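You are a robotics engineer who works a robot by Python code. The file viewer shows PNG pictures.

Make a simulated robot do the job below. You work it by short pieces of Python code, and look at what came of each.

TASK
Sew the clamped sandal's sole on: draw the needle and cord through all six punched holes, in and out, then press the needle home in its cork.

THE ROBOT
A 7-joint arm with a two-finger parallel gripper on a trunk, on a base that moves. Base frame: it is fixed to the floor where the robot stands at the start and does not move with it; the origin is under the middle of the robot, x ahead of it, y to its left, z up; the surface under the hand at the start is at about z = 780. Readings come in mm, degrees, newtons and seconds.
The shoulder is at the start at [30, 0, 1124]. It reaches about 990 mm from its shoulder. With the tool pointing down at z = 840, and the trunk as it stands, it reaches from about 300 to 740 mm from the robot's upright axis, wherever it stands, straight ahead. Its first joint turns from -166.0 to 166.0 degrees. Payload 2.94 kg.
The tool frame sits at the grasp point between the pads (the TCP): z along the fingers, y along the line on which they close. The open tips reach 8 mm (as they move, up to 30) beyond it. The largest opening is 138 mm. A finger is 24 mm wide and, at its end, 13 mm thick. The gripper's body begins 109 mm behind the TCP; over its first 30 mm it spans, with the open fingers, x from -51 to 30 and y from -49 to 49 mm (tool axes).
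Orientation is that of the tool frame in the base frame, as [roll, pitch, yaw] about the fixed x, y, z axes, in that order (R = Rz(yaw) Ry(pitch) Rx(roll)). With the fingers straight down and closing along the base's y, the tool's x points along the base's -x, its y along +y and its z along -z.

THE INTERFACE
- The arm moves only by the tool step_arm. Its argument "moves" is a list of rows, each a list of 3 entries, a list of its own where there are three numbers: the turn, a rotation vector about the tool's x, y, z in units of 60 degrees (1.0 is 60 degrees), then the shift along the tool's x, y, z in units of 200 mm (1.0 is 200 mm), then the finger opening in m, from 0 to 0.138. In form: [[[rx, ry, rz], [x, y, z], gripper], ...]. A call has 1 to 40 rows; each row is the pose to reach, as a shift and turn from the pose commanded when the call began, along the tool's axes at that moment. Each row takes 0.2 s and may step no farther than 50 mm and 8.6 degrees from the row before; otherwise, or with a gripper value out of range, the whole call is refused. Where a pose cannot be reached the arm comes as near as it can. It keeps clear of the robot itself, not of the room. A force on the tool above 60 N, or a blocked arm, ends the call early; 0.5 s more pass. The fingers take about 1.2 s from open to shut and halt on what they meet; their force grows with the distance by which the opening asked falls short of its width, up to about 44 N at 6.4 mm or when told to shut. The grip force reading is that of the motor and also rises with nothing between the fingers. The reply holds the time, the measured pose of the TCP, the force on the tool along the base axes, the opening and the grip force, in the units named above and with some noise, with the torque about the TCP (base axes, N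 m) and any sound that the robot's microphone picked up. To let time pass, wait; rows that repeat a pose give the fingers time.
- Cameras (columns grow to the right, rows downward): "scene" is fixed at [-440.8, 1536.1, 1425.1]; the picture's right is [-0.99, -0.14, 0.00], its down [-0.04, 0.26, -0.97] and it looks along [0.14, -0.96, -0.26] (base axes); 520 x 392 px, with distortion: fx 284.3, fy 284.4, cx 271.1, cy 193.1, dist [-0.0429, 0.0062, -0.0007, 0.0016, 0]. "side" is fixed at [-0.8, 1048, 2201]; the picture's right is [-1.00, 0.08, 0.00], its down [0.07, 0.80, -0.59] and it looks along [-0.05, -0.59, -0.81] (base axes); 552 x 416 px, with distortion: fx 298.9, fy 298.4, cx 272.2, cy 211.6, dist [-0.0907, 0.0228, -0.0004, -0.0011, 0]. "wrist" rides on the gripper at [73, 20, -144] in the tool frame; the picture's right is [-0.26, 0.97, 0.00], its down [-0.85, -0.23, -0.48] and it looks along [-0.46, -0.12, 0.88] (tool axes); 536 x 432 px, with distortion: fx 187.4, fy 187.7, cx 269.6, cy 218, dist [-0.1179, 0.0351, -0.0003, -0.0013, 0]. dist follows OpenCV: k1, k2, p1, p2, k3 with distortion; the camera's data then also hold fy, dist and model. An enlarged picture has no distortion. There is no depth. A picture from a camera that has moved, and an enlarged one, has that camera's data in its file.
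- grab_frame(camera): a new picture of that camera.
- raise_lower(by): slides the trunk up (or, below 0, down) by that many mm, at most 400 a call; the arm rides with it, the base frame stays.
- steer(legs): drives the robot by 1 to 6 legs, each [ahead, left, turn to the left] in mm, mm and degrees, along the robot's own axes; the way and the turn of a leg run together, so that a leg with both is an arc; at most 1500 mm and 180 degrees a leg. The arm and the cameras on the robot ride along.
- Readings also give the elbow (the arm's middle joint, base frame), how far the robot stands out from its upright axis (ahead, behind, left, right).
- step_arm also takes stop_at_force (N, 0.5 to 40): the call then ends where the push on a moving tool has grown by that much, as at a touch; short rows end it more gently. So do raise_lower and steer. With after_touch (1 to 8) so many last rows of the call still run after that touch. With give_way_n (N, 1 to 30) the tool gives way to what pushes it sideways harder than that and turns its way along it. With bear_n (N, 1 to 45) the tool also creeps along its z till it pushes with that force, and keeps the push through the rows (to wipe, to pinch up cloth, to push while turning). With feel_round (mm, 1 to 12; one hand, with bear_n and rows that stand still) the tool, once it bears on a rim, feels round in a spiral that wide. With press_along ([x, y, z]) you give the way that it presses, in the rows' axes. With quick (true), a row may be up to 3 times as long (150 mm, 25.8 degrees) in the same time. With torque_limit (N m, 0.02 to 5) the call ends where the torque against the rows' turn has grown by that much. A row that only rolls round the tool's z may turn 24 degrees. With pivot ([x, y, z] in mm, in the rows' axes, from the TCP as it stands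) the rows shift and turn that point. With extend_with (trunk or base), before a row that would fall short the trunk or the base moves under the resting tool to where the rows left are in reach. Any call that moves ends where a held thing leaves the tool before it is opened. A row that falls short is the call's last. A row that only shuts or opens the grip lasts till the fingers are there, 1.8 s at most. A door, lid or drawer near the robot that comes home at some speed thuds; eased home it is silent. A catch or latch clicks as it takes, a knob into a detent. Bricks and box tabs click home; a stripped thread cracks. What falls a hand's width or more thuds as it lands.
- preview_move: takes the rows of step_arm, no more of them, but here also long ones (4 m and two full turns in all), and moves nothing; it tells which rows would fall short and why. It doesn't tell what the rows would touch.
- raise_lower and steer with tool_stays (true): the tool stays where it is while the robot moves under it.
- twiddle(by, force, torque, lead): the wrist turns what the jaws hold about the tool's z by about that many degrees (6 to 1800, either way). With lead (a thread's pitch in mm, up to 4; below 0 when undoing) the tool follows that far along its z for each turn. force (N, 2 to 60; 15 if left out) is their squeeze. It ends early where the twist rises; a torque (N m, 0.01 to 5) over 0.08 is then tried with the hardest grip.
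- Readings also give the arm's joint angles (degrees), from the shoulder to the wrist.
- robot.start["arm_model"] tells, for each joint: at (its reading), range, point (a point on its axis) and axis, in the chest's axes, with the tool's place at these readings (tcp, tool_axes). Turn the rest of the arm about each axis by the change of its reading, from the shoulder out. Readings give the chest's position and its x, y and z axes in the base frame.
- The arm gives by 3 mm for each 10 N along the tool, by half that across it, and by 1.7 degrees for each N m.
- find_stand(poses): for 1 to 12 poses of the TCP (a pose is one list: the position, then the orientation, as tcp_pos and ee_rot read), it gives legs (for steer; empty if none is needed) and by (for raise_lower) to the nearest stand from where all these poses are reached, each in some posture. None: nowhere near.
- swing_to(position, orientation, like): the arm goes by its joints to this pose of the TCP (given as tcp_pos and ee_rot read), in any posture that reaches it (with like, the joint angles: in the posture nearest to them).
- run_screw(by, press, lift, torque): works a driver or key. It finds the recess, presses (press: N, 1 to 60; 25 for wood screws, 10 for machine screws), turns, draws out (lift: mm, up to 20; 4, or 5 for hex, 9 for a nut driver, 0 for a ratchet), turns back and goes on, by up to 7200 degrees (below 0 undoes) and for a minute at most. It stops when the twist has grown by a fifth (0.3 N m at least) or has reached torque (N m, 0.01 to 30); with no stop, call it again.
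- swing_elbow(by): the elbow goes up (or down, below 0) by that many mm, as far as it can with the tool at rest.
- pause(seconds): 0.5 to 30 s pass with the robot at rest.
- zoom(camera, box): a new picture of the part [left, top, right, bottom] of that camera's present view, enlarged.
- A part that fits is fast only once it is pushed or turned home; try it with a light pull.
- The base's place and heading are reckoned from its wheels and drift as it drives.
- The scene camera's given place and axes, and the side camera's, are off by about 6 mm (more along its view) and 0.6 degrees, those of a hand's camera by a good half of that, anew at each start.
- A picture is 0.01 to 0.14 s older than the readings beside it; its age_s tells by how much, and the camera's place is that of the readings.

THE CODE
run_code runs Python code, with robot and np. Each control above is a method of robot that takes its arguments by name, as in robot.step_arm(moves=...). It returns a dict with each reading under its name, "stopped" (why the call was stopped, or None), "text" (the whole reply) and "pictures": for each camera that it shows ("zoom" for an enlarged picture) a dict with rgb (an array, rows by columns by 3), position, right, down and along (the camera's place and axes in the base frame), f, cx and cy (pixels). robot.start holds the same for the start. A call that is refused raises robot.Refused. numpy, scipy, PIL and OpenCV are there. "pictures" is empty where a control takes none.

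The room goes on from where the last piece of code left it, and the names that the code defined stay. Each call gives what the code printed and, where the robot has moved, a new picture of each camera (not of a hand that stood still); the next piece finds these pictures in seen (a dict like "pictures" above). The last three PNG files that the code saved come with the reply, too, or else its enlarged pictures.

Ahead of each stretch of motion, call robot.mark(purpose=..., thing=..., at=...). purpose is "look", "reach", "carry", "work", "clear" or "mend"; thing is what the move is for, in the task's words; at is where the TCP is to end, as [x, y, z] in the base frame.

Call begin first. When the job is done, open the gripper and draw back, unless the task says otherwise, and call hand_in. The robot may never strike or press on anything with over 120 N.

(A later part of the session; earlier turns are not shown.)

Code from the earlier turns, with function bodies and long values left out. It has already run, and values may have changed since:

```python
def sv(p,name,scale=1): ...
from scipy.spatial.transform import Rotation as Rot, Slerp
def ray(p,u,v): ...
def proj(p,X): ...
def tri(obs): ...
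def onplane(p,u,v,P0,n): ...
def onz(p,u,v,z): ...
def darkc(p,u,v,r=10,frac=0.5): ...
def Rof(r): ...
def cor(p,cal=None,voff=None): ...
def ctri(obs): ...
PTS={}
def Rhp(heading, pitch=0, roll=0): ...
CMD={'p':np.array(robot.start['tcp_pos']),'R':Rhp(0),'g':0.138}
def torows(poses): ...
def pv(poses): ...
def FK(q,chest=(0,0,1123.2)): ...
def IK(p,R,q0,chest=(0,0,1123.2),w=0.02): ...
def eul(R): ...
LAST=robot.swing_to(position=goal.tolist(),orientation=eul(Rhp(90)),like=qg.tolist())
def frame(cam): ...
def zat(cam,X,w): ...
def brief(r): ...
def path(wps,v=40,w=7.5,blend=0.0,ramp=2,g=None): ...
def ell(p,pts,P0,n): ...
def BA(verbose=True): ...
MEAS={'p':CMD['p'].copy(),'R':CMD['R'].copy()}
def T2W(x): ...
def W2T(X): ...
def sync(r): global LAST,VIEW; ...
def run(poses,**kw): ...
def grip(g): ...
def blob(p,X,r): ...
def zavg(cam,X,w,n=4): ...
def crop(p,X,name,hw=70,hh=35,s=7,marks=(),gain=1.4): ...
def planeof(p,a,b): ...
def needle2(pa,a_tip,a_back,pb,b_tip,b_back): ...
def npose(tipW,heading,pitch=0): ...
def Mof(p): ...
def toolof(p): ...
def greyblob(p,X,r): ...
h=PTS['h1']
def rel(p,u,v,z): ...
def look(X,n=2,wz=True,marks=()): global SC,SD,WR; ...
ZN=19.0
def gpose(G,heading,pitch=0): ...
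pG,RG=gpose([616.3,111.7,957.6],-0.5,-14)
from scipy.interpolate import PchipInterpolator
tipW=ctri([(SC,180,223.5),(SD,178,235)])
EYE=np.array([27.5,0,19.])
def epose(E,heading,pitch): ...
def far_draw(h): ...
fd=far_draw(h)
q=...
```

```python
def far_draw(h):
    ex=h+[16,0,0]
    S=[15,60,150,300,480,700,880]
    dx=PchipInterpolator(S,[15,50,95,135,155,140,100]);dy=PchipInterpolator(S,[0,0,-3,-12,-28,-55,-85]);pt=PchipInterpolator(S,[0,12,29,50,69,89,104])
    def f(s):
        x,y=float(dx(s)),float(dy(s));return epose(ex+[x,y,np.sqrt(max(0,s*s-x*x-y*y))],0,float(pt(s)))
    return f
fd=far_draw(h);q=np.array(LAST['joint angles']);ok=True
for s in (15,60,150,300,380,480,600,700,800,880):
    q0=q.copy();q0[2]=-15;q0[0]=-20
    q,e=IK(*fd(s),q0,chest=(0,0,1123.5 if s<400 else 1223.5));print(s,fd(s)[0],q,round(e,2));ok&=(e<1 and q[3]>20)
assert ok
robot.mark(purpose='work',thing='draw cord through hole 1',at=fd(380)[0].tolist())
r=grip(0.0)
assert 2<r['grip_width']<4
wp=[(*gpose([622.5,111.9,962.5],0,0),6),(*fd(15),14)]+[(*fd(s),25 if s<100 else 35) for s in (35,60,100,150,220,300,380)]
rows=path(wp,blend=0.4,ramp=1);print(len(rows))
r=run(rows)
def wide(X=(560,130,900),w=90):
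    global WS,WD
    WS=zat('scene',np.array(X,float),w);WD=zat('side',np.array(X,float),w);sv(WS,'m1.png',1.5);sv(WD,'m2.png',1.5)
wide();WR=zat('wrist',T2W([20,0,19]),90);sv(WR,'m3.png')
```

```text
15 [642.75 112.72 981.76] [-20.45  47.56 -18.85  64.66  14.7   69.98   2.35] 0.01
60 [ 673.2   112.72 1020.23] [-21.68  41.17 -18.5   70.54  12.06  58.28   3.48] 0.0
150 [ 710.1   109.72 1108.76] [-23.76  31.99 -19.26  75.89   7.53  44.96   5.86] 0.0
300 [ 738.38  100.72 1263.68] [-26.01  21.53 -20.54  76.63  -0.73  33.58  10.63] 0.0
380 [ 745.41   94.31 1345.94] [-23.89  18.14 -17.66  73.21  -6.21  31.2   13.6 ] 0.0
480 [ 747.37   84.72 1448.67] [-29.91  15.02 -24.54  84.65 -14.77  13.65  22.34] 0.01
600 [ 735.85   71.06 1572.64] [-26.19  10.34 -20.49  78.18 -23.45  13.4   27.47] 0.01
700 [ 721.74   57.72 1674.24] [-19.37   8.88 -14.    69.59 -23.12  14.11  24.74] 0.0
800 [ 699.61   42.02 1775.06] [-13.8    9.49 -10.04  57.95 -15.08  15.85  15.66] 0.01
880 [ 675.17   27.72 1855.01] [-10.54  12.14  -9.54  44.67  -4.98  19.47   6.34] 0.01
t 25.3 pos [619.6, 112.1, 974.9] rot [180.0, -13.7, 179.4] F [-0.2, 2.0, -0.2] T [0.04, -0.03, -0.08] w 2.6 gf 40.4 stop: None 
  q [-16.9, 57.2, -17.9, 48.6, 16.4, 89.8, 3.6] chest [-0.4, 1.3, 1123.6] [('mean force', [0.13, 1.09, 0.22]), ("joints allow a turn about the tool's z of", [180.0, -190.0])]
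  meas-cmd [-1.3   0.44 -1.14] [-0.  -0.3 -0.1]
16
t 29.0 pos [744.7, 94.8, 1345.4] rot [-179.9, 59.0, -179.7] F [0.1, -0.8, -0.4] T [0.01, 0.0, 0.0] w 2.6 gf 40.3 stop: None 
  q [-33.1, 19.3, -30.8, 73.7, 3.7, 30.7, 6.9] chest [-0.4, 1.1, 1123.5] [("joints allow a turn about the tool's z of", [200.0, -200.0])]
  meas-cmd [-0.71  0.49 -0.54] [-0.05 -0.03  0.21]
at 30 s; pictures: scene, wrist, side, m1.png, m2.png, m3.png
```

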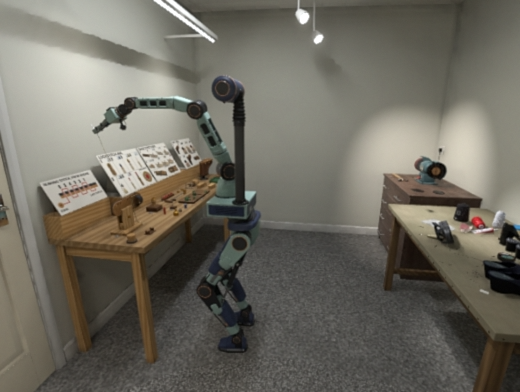

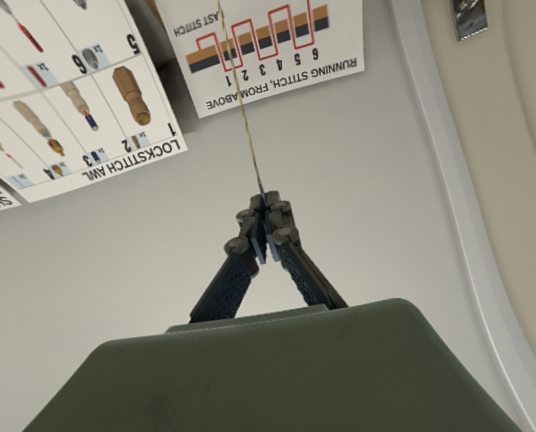

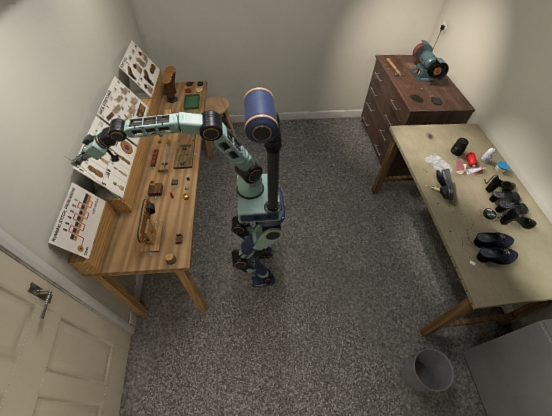

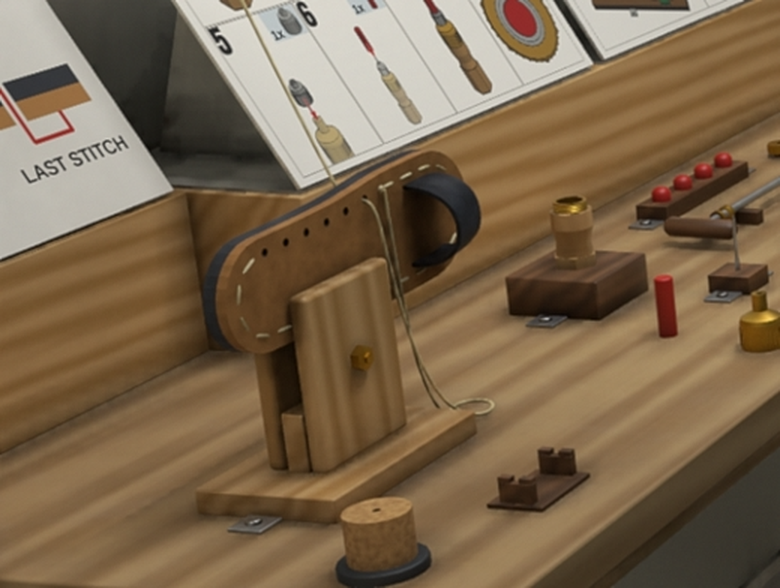

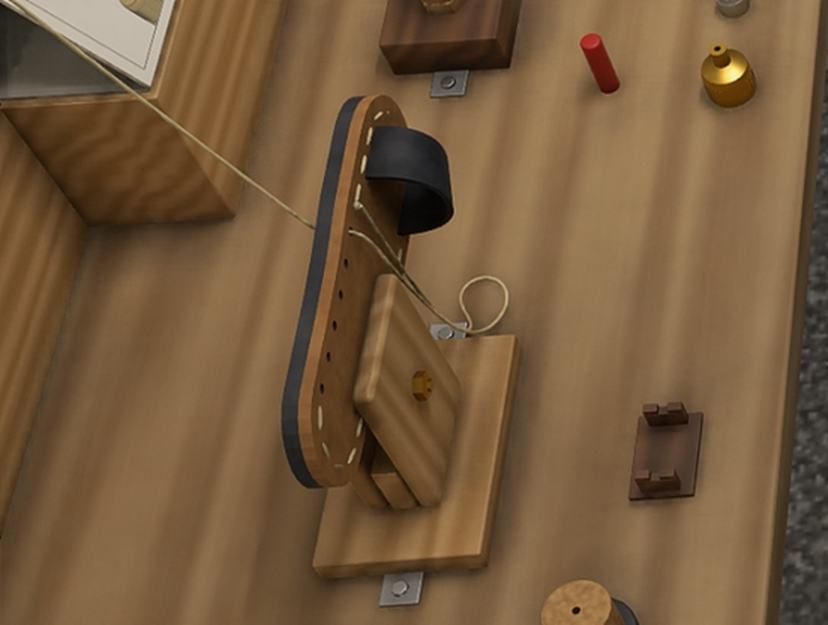

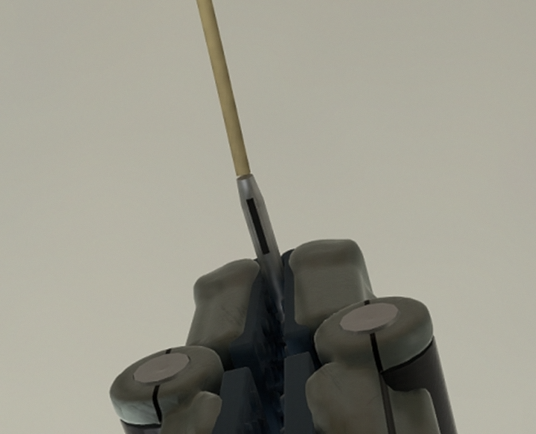

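```python
print('eye in tool',W2T(onplane(cor(WR),243,176,T2W([0,0,19]),MEAS['R'][:,2])))
robot.mark(purpose='work',thing='draw cord through hole 1',at=fd(740)[0].tolist())
r=robot.raise_lower(by=100);sync(r);brief(r);CMD['p']=CMD['p']+[0,0,100];print(MEAS['p']-CMD['p'])
assert np.linalg.norm(r['ft_force'])<3
r=run(path([fd(s) for s in (540,600,670,740)],v=35,ramp=1))
wide(w=70)
```

```text
eye in tool [27.94 -1.4  19.  ]
t 31.3 pos [744.2, 95.4, 1443.9] rot [-179.9, 58.9, -179.7] F [-1.1, 0.1, 0.0] T [0.01, -0.01, 0.01] w 2.6 gf 40.6 stop: None 
  q [-33.6, 19.5, -31.6, 73.6, 4.5, 30.8, 6.4] chest [1.3, 0.7, 1224.9] []
[-1.21  1.09 -2.04]
t 33.7 pos [714.6, 53.7, 1714.2] rot [2.9, 87.3, 2.9] F [0.5, 0.7, 0.0] T [0.0, -0.01, 0.0] w 2.6 gf 41.1 stop: None 
  q [-36.3, 10.3, -36.4, 65.7, -3.1, 13.3, 9.2] chest [1.2, 0.6, 1225.0] [("joints allow a turn about the tool's z of", [210.0, -210.0])]
  meas-cmd [ 0.1   1.92 -0.37] [ 0.14 -0.26  0.  ]
at 34 s; pictures: scene, wrist, side, m1.png, m2.png
```

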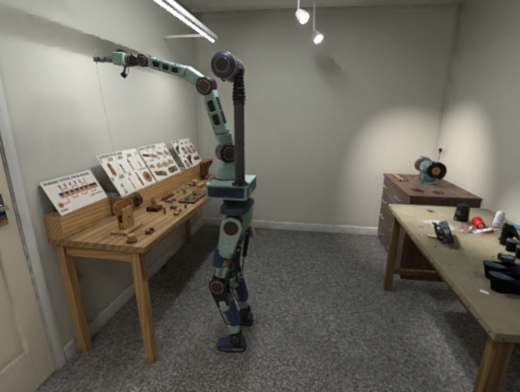

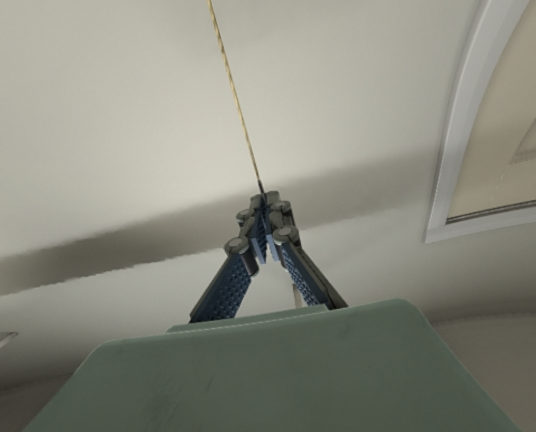

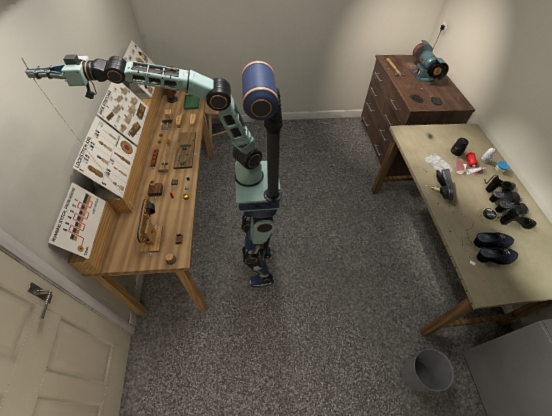

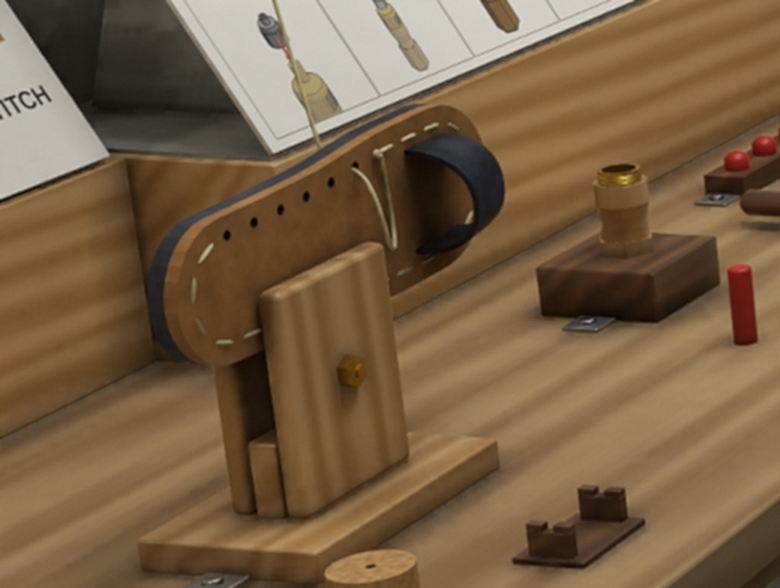

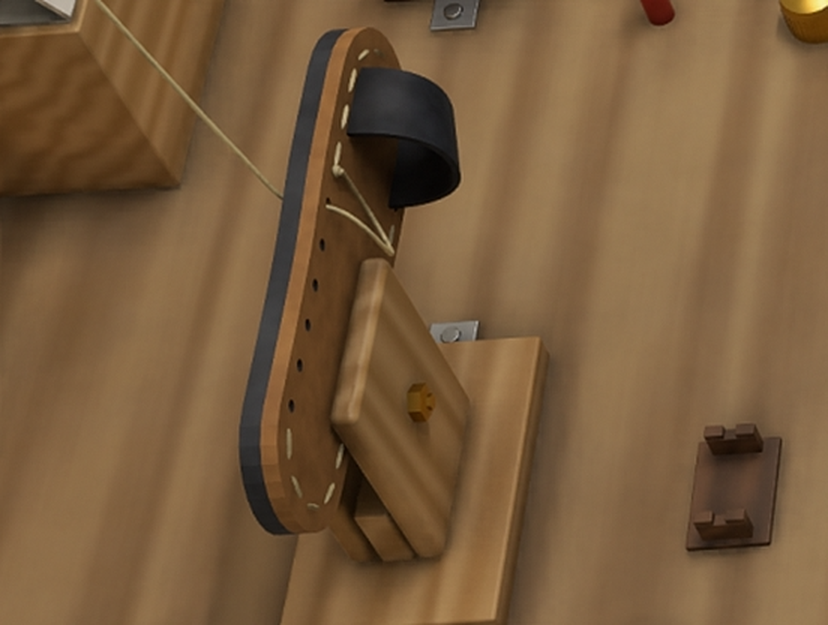

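```python
robot.mark(purpose='work',thing='draw stitch 1 tight',at=fd(840)[0].tolist())
r=run(path([fd(s) for s in (770,800)],v=25,ramp=1))
r=run(path([fd(s) for s in (830,870)],v=4,ramp=0),stop_at_force=3)
print('s',np.linalg.norm(T2W(EYE)-h-[16,0,0]))
wide(h,w=46)
```

```text
t 34.9 pos [700.7, 43.4, 1775.3] rot [-0.7, 82.2, -1.0] F [0.7, -0.7, 0.5] T [0.01, -0.01, -0.04] w 2.6 gf 40.4 stop: None 
  q [-31.1, 10.6, -32.6, 58.5, 0.8, 14.7, 4.9] chest [1.3, 0.6, 1224.9] [("joints allow a turn about the tool's z of", [210.0, -200.0])]
  meas-cmd [1.09 1.38 0.24] [-0.1  -0.31 -0.31]
t 38.6 pos [683.5, 33.6, 1825.1] rot [0.7, 78.3, 0.6] F [-0.3, 0.3, -2.8] T [0.0, 0.09, 0.01] w 2.6 gf 41.1 stop: stopped in row 16: the force on the tool changed by as much as was asked; the commanded pose now lies on the row's line, as far along as the tool got 
  q [-26.3, 11.2, -29.5, 51.3, 4.9, 17.1, 1.4] chest [1.5, 0.7, 1225.0] [("joints allow a turn about the tool's z of", [200.0, -200.0]), ('stopped in row 16', "the force on the tool changed by as much as was asked; the commanded pose now lies on the row's line, as far along as the tool got")]
  meas-cmd [0. 0. 0.] [0. 0. 0.]
s 849.796660272233
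at 39 s; pictures: scene, wrist, side, m1.png, m2.png
```

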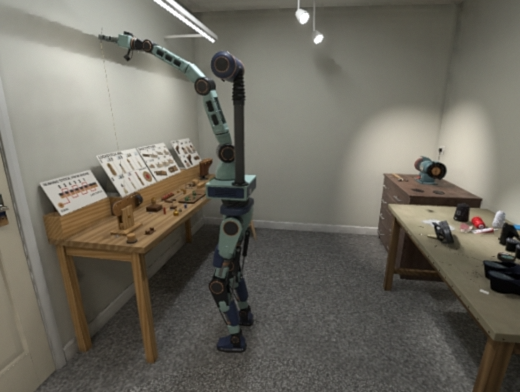

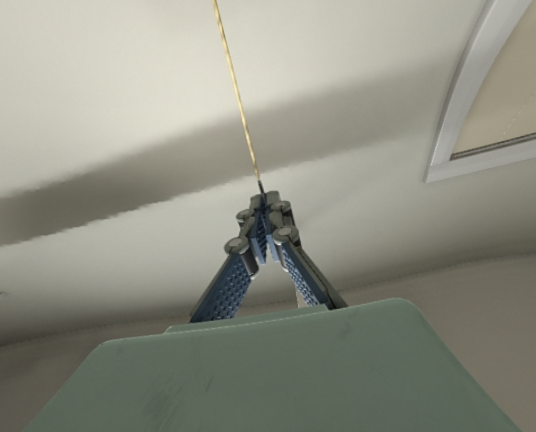

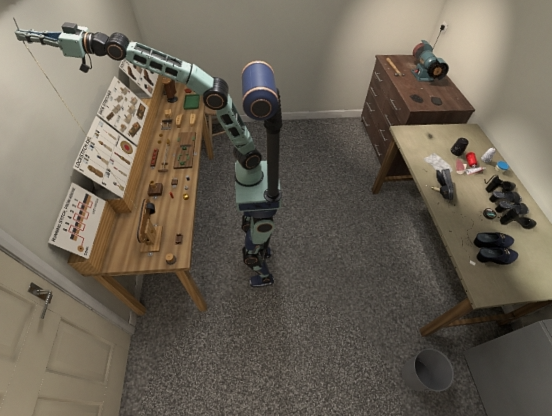

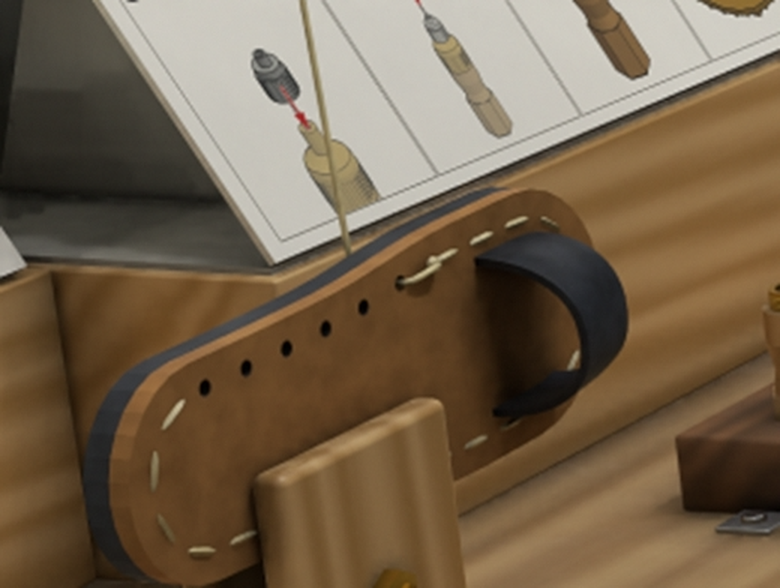

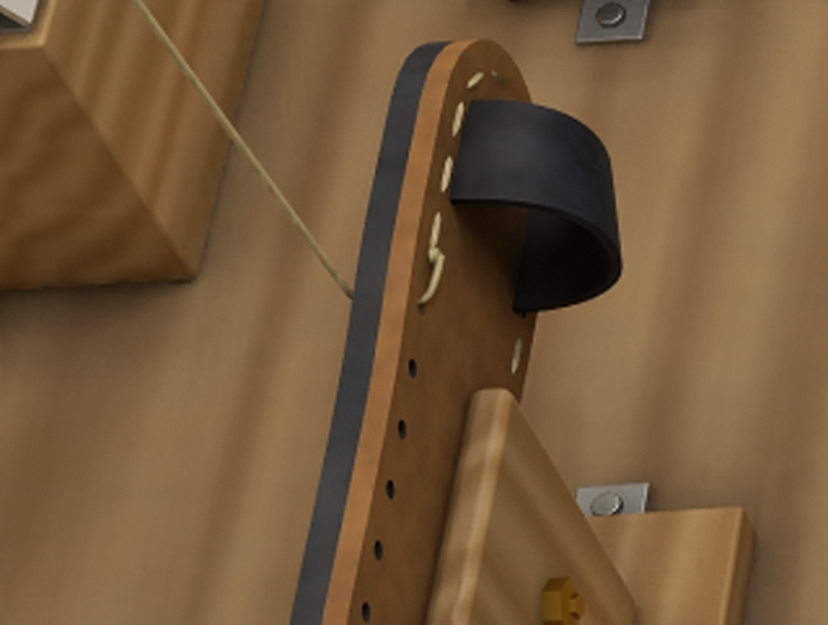

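```python
def far_return(h_from,h_to,s_now):
    f=far_draw(h_from);b=h_to+[16,0,0]
    wp=[f(s) for s in (780,700,600,500) if s<s_now-40]
    wp+=[epose([b[0]+135,h_from[1]-8,1270],22,50),epose([b[0]+92,h_from[1]-4,1130],80,24),epose([b[0]+92,b[1]-10,1020],145,6),epose(b+[100,0,0],180,0)]
    return wp
wp=far_return(PTS['h1'],PTS['h2'],850)
rows=path(wp,v=45,w=8.2,blend=1.5,ramp=2);print(len(rows))
r=pv([(p,R) for p,R,g in rows])
assert 'every row' in r['text']
robot.mark(purpose='carry',thing='needle to hole 2',at=wp[-1][0].tolist())
r=run(rows)
h=PTS['h2']
wide((650,130,900),w=80);WR=zat('wrist',h+[16,0,0],140);sv(WR,'m3.png',1.5)
```

```text
35
would fall short: row 35 (row 35: joint 2, 6 at its end (1 is at the shoulder); short by 2.0 mm and 117.0 degrees; another posture of the arm reaches the last pose; with extend_with the robot looks for a place from which the rows are in reach)
Traceback (most recent call last):
  File "code40", line 10, in <module>
    assert 'every row' in r['text']
           ^^^^^^^^^^^^^^^^^^^^^^^^
AssertionError
at 39 s; pictures: scene, wrist, side
```

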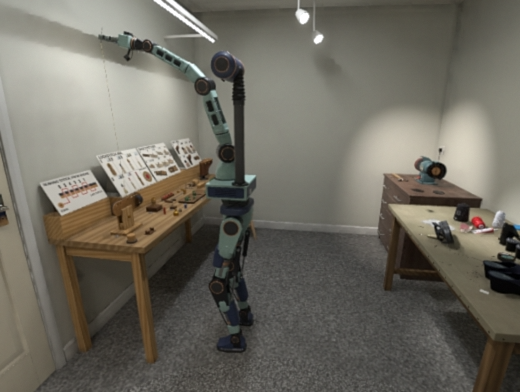

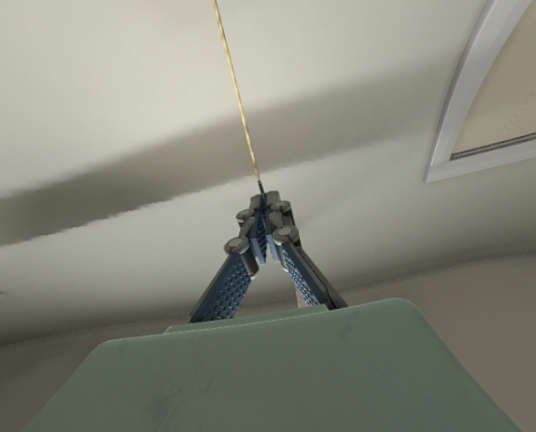

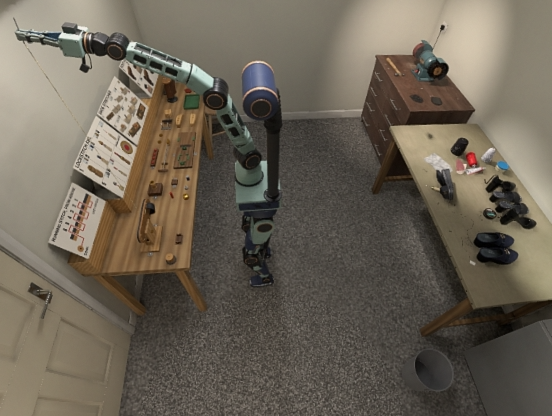

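```python
print([np.round(a[0],2) for a in torows(rows)[-3:]])
def torows(poses):
    out=[];prev=np.zeros(3)
    for p,R,g in poses:
        rv=Rot.from_matrix(CMD['R'].T@R).as_rotvec();a=np.linalg.norm(rv)
        if a>1:
            alt=rv*(a-2*np.pi)/a
            if np.linalg.norm(alt-prev)<np.linalg.norm(rv-prev): rv=alt
        prev=rv
        out.append([[float(a) for a in np.degrees(rv)/60],[float(a) for a in CMD['R'].T@(np.array(p)-CMD['p'])/200],float(g)])
    return out
print([np.round(a[0],2) for a in torows(rows)[-3:]])
r=pv([(p,R) for p,R,g in rows]+[([614,133,979],Rhp(180)),([568,133,1010],Rhp(180)),([520,133,979],Rhp(180)),([563,133,974],Rhp(180,-14))])
```

```text
[array([-2.28,  0.15, -1.81]), array([-2.31,  0.05, -1.87]), array([ 2.32, -0.  ,  1.89])]
[array([-2.28,  0.15, -1.81]), array([-2.31,  0.05, -1.87]), array([-2.33,  0.  , -1.9 ])]
every row is in reach
at 39 s; pictures: scene, wrist, side
```

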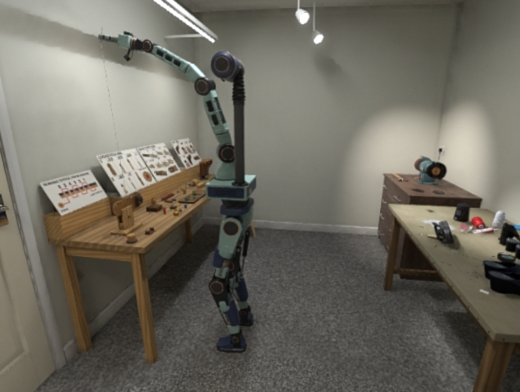

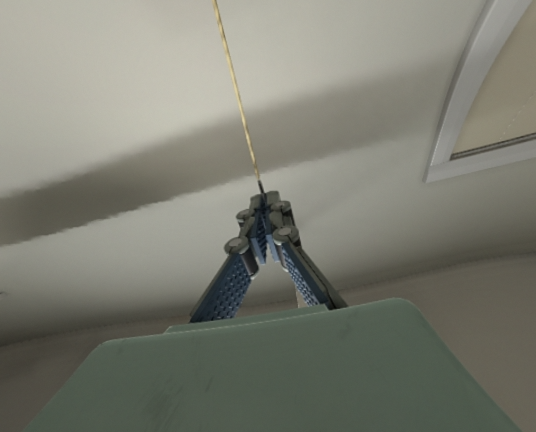

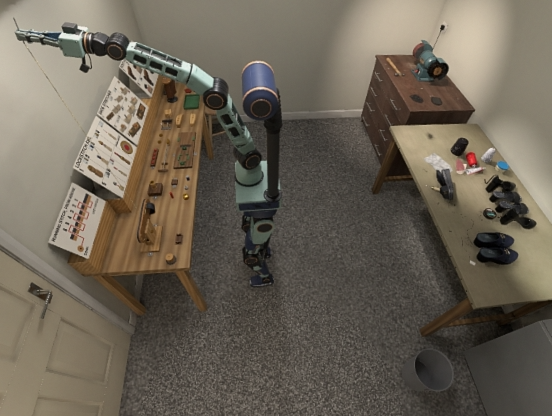

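```python
def snap(pl):
    best=None
    for (pa,Ra),(pb,Rb) in zip(pl[:-1],pl[1:]):
        pa=np.array(pa,float);pb=np.array(pb,float);v=pb-pa
        if v@v<1e-9: continue
        t=np.clip((MEAS['p']-pa)@v/(v@v),0,1);p=pa+t*v;e=np.linalg.norm(p-MEAS['p'])
        if best is None or e<best[0]: best=(e,p,Slerp([0,1],Rot.from_matrix([Ra,Rb]))(t).as_matrix())
    if best is None or best[0]>4: CMD['p']=MEAS['p'].copy();CMD['R']=MEAS['R'].copy()
    else: CMD['p'],CMD['R']=best[1],best[2]
def brief(r): print('t',r['t'],'pos',r['tcp_pos'],'rot',r['ee_rot'],'F',r.get('mean force',r['ft_force']),'T',r['torque'],'w',r['grip_width'],'gf',r['grip_force'],'stop:',r['stopped'],'\n  q',r['joint angles'],'chest',r['chest position'],[ (k,v) for k,v in r.items() if k not in robot.start and k not in('pictures','mean force') and not k.startswith(('joints allow','stopped in'))])
def run(poses,**kw):
    r=robot.step_arm(moves=torows(poses),**kw);sync(r);CMD['g']=poses[-1][2]
    if r['stopped']: snap([(CMD['p'],CMD['R'])]+[(p,R) for p,R,g in poses])
    else: CMD['p']=np.array(poses[-1][0],float);CMD['R']=poses[-1][1]
    brief(r);print('  meas-cmd',MEAS['p']-CMD['p'],np.degrees(Rot.from_matrix(MEAS['R']@CMD['R'].T).as_rotvec()));return r
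snap([fd(830),fd(870)])
rows=path(wp,v=45,w=8.2,blend=1.5,ramp=2)
robot.mark(purpose='carry',thing='needle to hole 2',at=wp[-1][0].tolist())
r=run(rows)
h=PTS['h2']
wide((650,130,900),w=80);WR=zat('wrist',h+[16,0,0],140);sv(WR,'m3.png',1.5)
```

```text
t 45.9 pos [678.5, 132.9, 981.0] rot [-180.0, -0.3, -0.2] F [0.0, -0.4, 0.9] T [0.03, 0.01, -0.02] w 2.6 gf 40.4 stop: None 
  q [-2.5, 61.8, 20.6, 55.1, -19.8, 65.7, -159.1] chest [1.0, 0.7, 1224.8] []
  meas-cmd [ 5.78 -0.69  2.06] [-0.  -0.3 -0.2]
at 46 s; pictures: scene, wrist, side, m1.png, m2.png, m3.png
```

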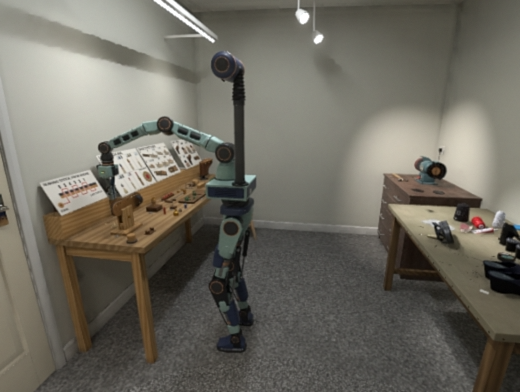

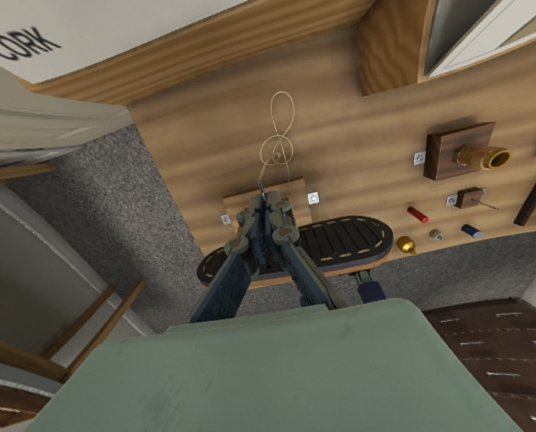

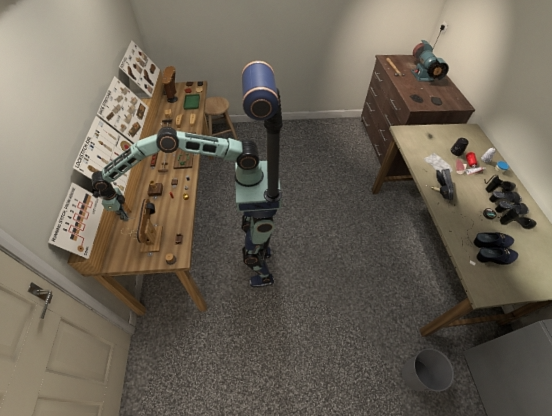

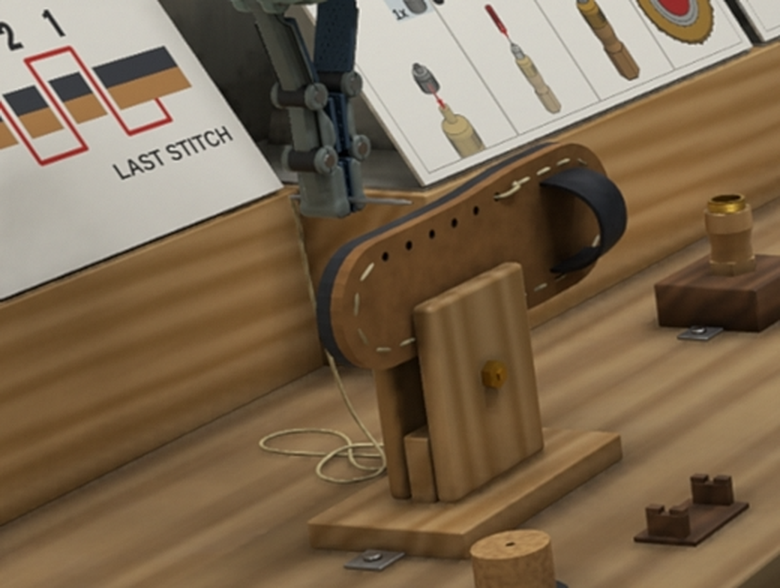

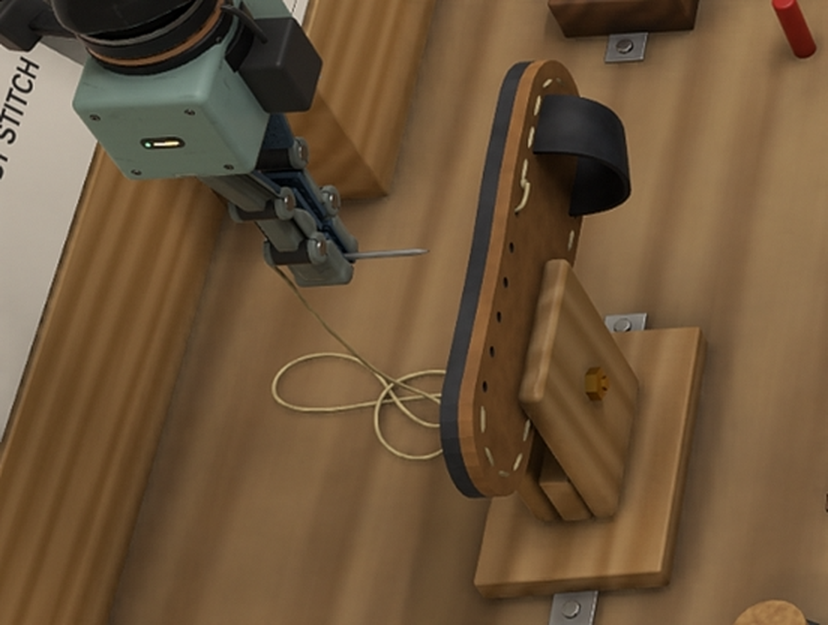

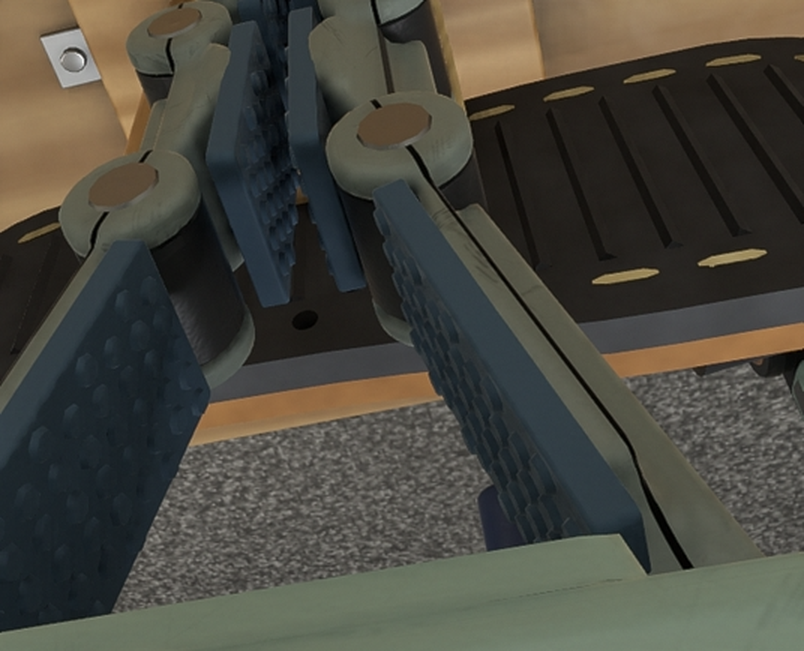

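```python
def resync(): CMD['p']=MEAS['p'].copy();CMD['R']=MEAS['R'].copy()
resync()
def fitline(p,A,B,hw=11):
    a=proj(cor(p),A);b=proj(cor(p),B);g=np.asarray(p['rgb'],float);ch=g[:,:,0]-g[:,:,2]
    us=np.arange(int(min(a[0],b[0])),int(max(a[0],b[0]))+1);vs=np.interp(us,*zip(*sorted([tuple(a),tuple(b)])))
    for it in range(3):
        out=[]
        for u,v in zip(us,vs):
            v0=int(round(v));c=ch[v0-hw:v0+hw+1,u]/(g[v0-hw:v0+hw+1,u].sum(1)+1);bg=np.percentile(c,75)
            w=np.clip((bg-c)/(bg-c.min()+1e-6)-0.3,0,0.4);out.append(v0+(w*np.arange(-hw,hw+1)).sum()/(w.sum()+1e-9))
        out=np.array(out);co=np.polyfit(us,out,1)
        k=np.abs(out-np.polyval(co,us))<max(0.5,2*np.std(out-np.polyval(co,us)));co=np.polyfit(us[k],out[k],1);vs=np.polyval(co,us);hw=8
    return co,np.std(out[k]-vs[k])
X=T2W([-30,0,18]);SC=zavg('scene',X,44,4);SD=zavg('side',X,46,4)
ca,ea=fitline(SC,T2W([-48,0,18]),T2W([-24,0,18]));cb,eb=fitline(SD,T2W([-48,0,18]),T2W([-22,0,18]));print(ca,ea,cb,eb)
ua=[proj(cor(SC),T2W([x,0,18]))[0] for x in (-53.4,-20)];ub=[proj(cor(SD),T2W([x,0,18]))[0] for x in (-53.4,-20)]
tip,d=needle2(SC,*[(u,np.polyval(ca,u)) for u in ua],SD,*[(u,np.polyval(cb,u)) for u in ub])
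mk=[tip-d*s for s in (0,10,20,30,81.3)]+[PTS['h%d'%i] for i in range(2,7)]
crop(SC,X,'m1.png',hw=125,hh=45,s=4,marks=mk);crop(SD,X,'m2.png',hw=125,hh=45,s=4,marks=mk)
g1=zat('wrist',PTS['h3']+[16,0,0],60);crop(g1,PTS['h3']+[16,0,0],'m3.png',hw=125,hh=60,s=4,marks=[PTS['h3']+[16,0,0]],gain=3)
print(h,toolof(g1)[0])
```

```text
[  0.04 180.61] 0.06425531673100104 [ -0.07 222.94] 0.06424040694668912
tip [623.72 135.46 964.45] res [0.38 0.38] heading 179.73836597930134 pitch 0.7583111341871416 back pt [656.37 135.73 964.24]
  in tool: tip [-54.88  -2.37  16.26] back [-22.23  -2.75  16.64]
[584.22 133.59 959.94] [677.93 132.8  980.69]
at 46 s; pictures: m1.png, m2.png, m3.png
```

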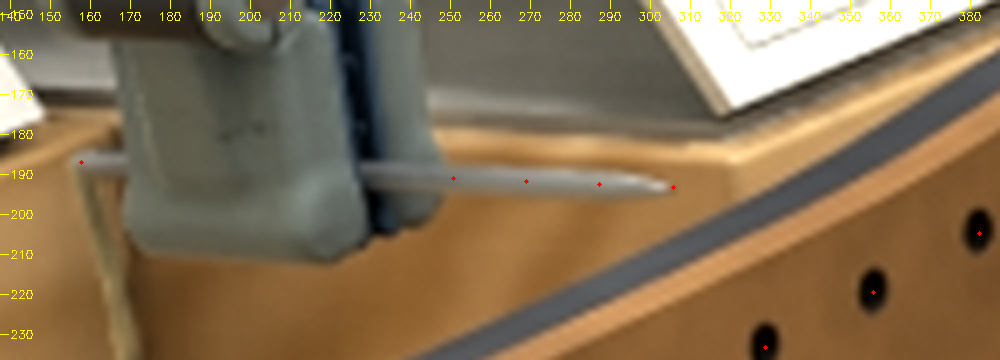

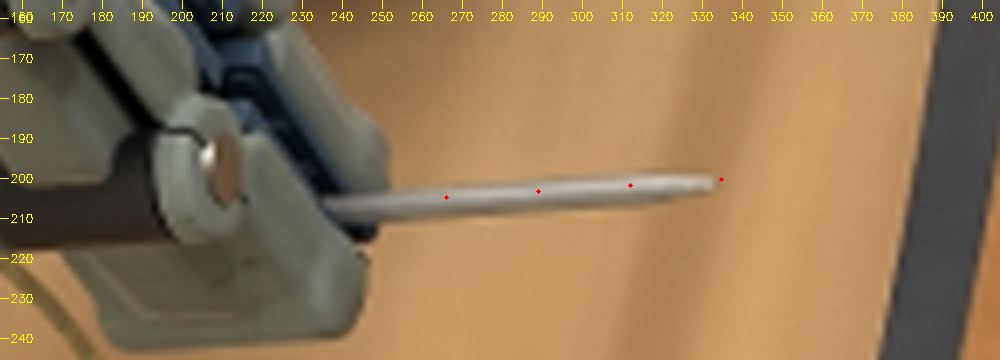

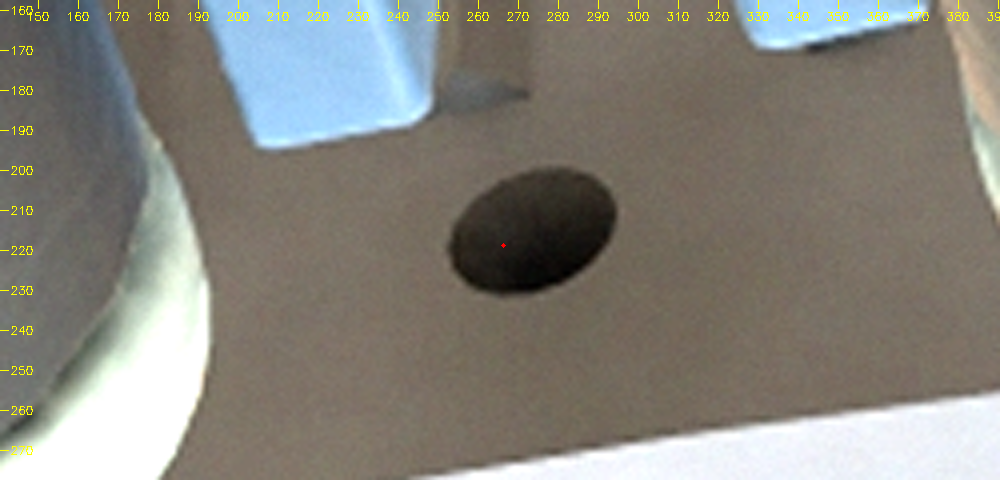

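```python
tip=tip-d*0.5
NT={'tip':W2T(tip),'d':MEAS['R'].T@d};NT['d'][1]*=0.5;NT['d']/=np.linalg.norm(NT['d'])
b=h+[16,0,0]
pA,RA=npose(b+[6,0,0],180);pB,RB=npose(b+[-40,0,-0.2],180)
robot.mark(purpose='work',thing='needle through hole 2',at=pB.tolist())
r=run(path([(pA,RA,5),(pB,RB,5)],ramp=1),stop_at_force=6)
look(h+[5,0,0],marks=[h,h+[-24,0,0]])
```

```text
t 48.4 pos [652.8, 132.2, 976.0] rot [-179.8, -1.1, 0.4] F [2.3, -0.1, 0.6] T [0.03, 0.04, -0.03] w 2.6 gf 40.9 stop: stopped in row 8: the force on the tool changed by as much as was asked; the commanded pose now lies on the row's line, as far along as the tool got 
  q [-1.0, 56.8, 20.7, 66.4, -20.3, 58.9, -157.2] chest [1.2, 0.6, 1224.8] []
  meas-cmd [ 0.01  0.95 -1.18] [ 0.2  -0.04  0.37]
picture pose [653.02 131.14 976.23]
at 48 s; pictures: scene, wrist, side, m1.png, m2.png, m3.png
```

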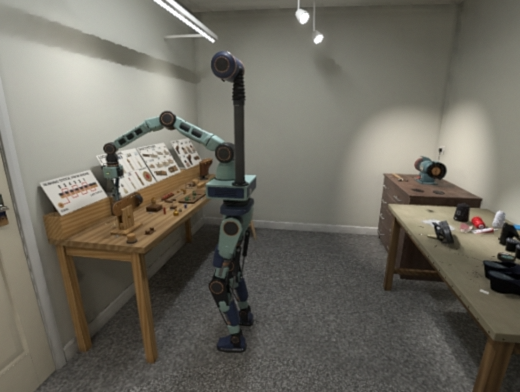

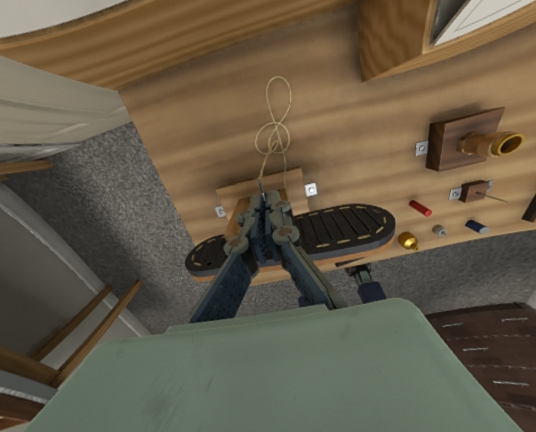

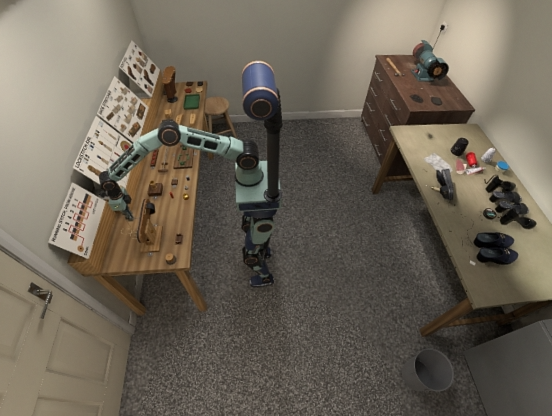

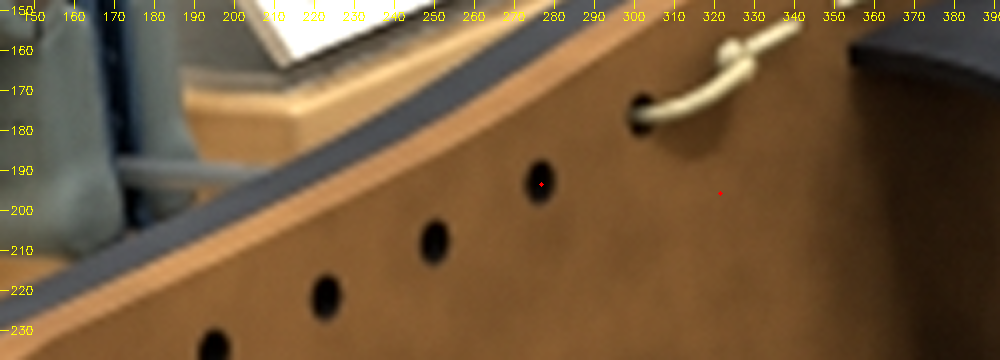

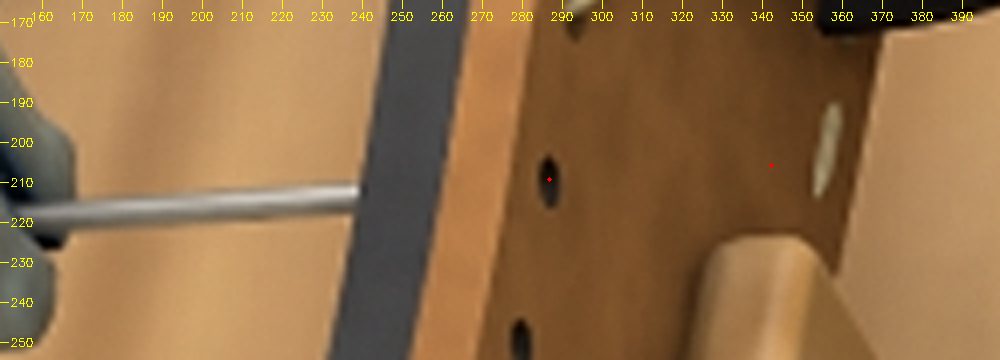

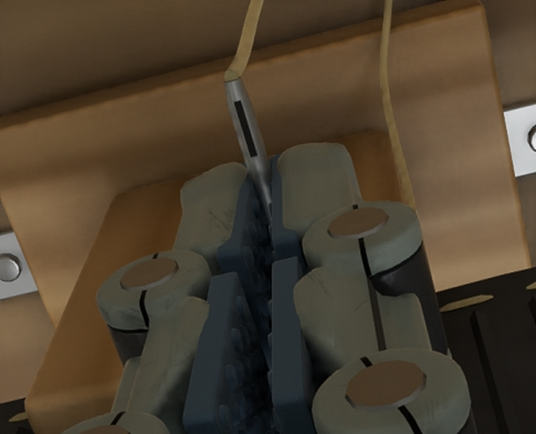

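```python
def axis_fit(pa,Aa,Ba,pb,Ab,Bb):
    ca,ea=fitline(pa,Aa,Ba);cb,eb=fitline(pb,Ab,Bb)
    oa,na=planeof(pa,*[(u,np.polyval(ca,u)) for u in (100,400)]);ob,nb=planeof(pb,*[(u,np.polyval(cb,u)) for u in (100,400)])
    def at(x): return np.linalg.solve(np.array([na,nb,[1,0,0]]),[na@oa,nb@ob,x])
    print('fit sd',round(ea,2),round(eb,2));return at
X=h+[25,0,0];SC=zavg('scene',X,44,5);SD=zavg('side',X,46,5)
at=axis_fit(SC,T2W([-28,-2,16.5]),T2W([-22,-2,16.5]),SD,T2W([-44,-2,16.5]),T2W([-20,-2,16.5]))
print(at(630),at(624),at(615),at(600))
for k in ('h2','h3','h4'): print(k,ctri([(SC,*blob(SC,PTS[k],9)),(SD,*blob(SD,PTS[k],9))]),PTS[k])
print(T2W(NT['tip']))
mk=[h+[x,0,0] for x in (0,16,25,35,45,55)]
crop(SC,X,'m1.png',hw=80,hh=25,s=6,marks=mk);crop(SD,X,'m2.png',hw=80,hh=25,s=6,marks=mk)
g1=zat('wrist',PTS['h3']+[16,0,0],60);crop(g1,PTS['h3']+[16,0,0],'m3.png',hw=125,hh=60,s=4,marks=[PTS['h3']+[16,0,0]],gain=3)
```

```text
fit sd 1.89 0.06
[630.   129.66 953.57] [624.  112.  929.7] [615.    85.5  893.88] [600.    41.34 834.19]
h2 (array([583.74, 134.1 , 960.2 ]), array([0.03, 0.03])) [584.22 133.59 959.94]
h3 (array([583.71, 154.93, 958.64]), array([0.01, 0.01])) [584.17 154.36 958.42]
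h4 (array([583.65, 175.65, 957.9 ]), array([0.03, 0.03])) [584.14 175.18 957.66]
[598.73 134.25 958.7 ]
at 48 s; pictures: m1.png, m2.png, m3.png
```

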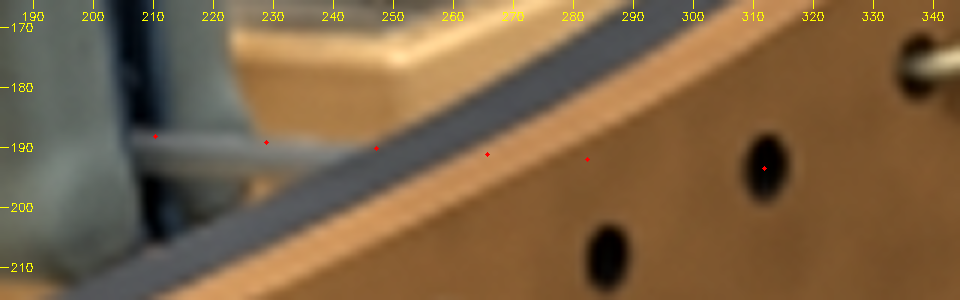

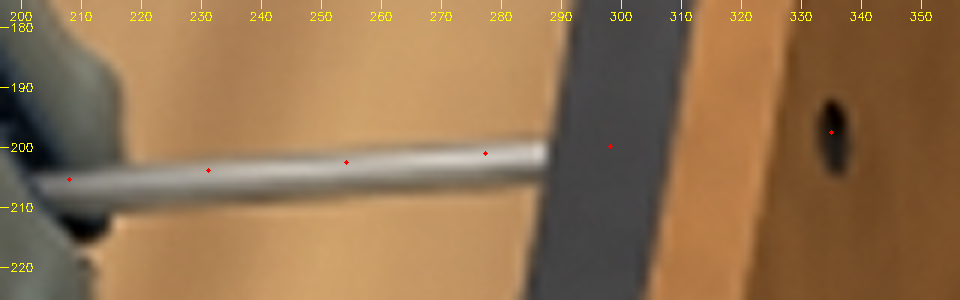

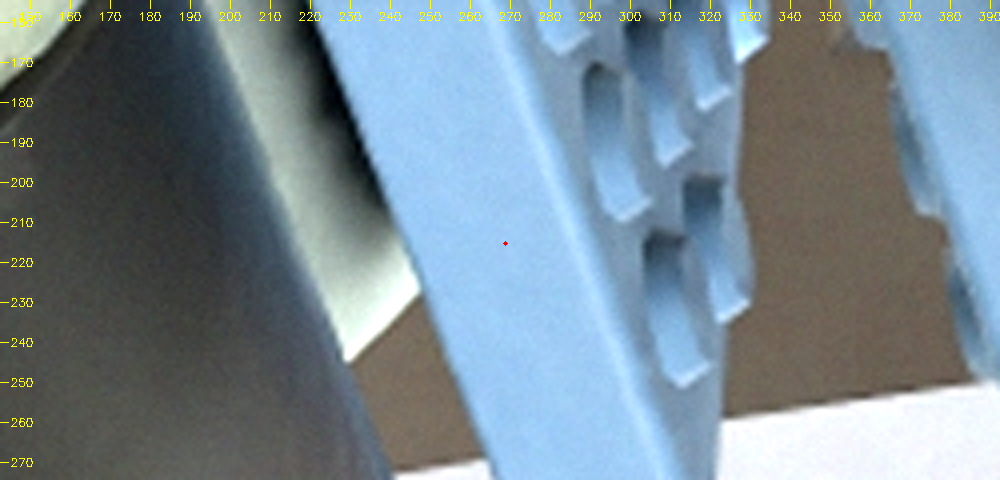

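```python
print(FK([-2.5,61.8,20.6,55.1,-19.8,65.7,-159.1],(1,0.7,1224.8))[0],FK(LAST['joint angles'],LAST['chest position'])[0])
HF={i:ctri([(SC,*blob(SC,PTS['h%d'%i],9)),(SD,*blob(SD,PTS['h%d'%i],9))])[0] for i in (2,3,4,5,6)};print(HF)
dlt=np.array([0,0.5,1.4])
robot.mark(purpose='work',thing='needle through hole 2',at=(pB+dlt).tolist())
r=run(path([(CMD['p']+dlt+[1,0,0],RA,1),(pB+dlt,RB,5)],ramp=0),stop_at_force=6)
look(h+[5,0,0],marks=[HF[2],HF[2]+[-24,0,0]])
```

```text
[679.1  135.97 981.89] [654.44 133.02 976.74]
{2: array([583.74, 134.1 , 960.2 ]), 3: array([583.71, 154.93, 958.64]), 4: array([583.65, 175.65, 957.9 ]), 5: array([583.61, 196.45, 957.41]), 6: array([583.65, 217.05, 957.  ])}
t 49.8 pos [654.0, 133.4, 977.5] rot [-179.8, -1.1, 0.4] F [0.2, 0.4, 1.4] T [0.02, 0.02, 0.01] w 2.6 gf 40.6 stop: stopped in row 4: the force on the tool changed by as much as was asked; the commanded pose now lies on the row's line, as far along as the tool got 
  q [-0.9, 56.6, 20.8, 66.6, -20.3, 58.9, -157.1] chest [1.0, 0.6, 1224.8] []
  meas-cmd [ 0.66  1.88 -0.44] [ 0.2  -0.04  0.37]
picture pose [650.8  131.19 977.73]
at 50 s; pictures: scene, wrist, side, m1.png, m2.png, m3.png
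```

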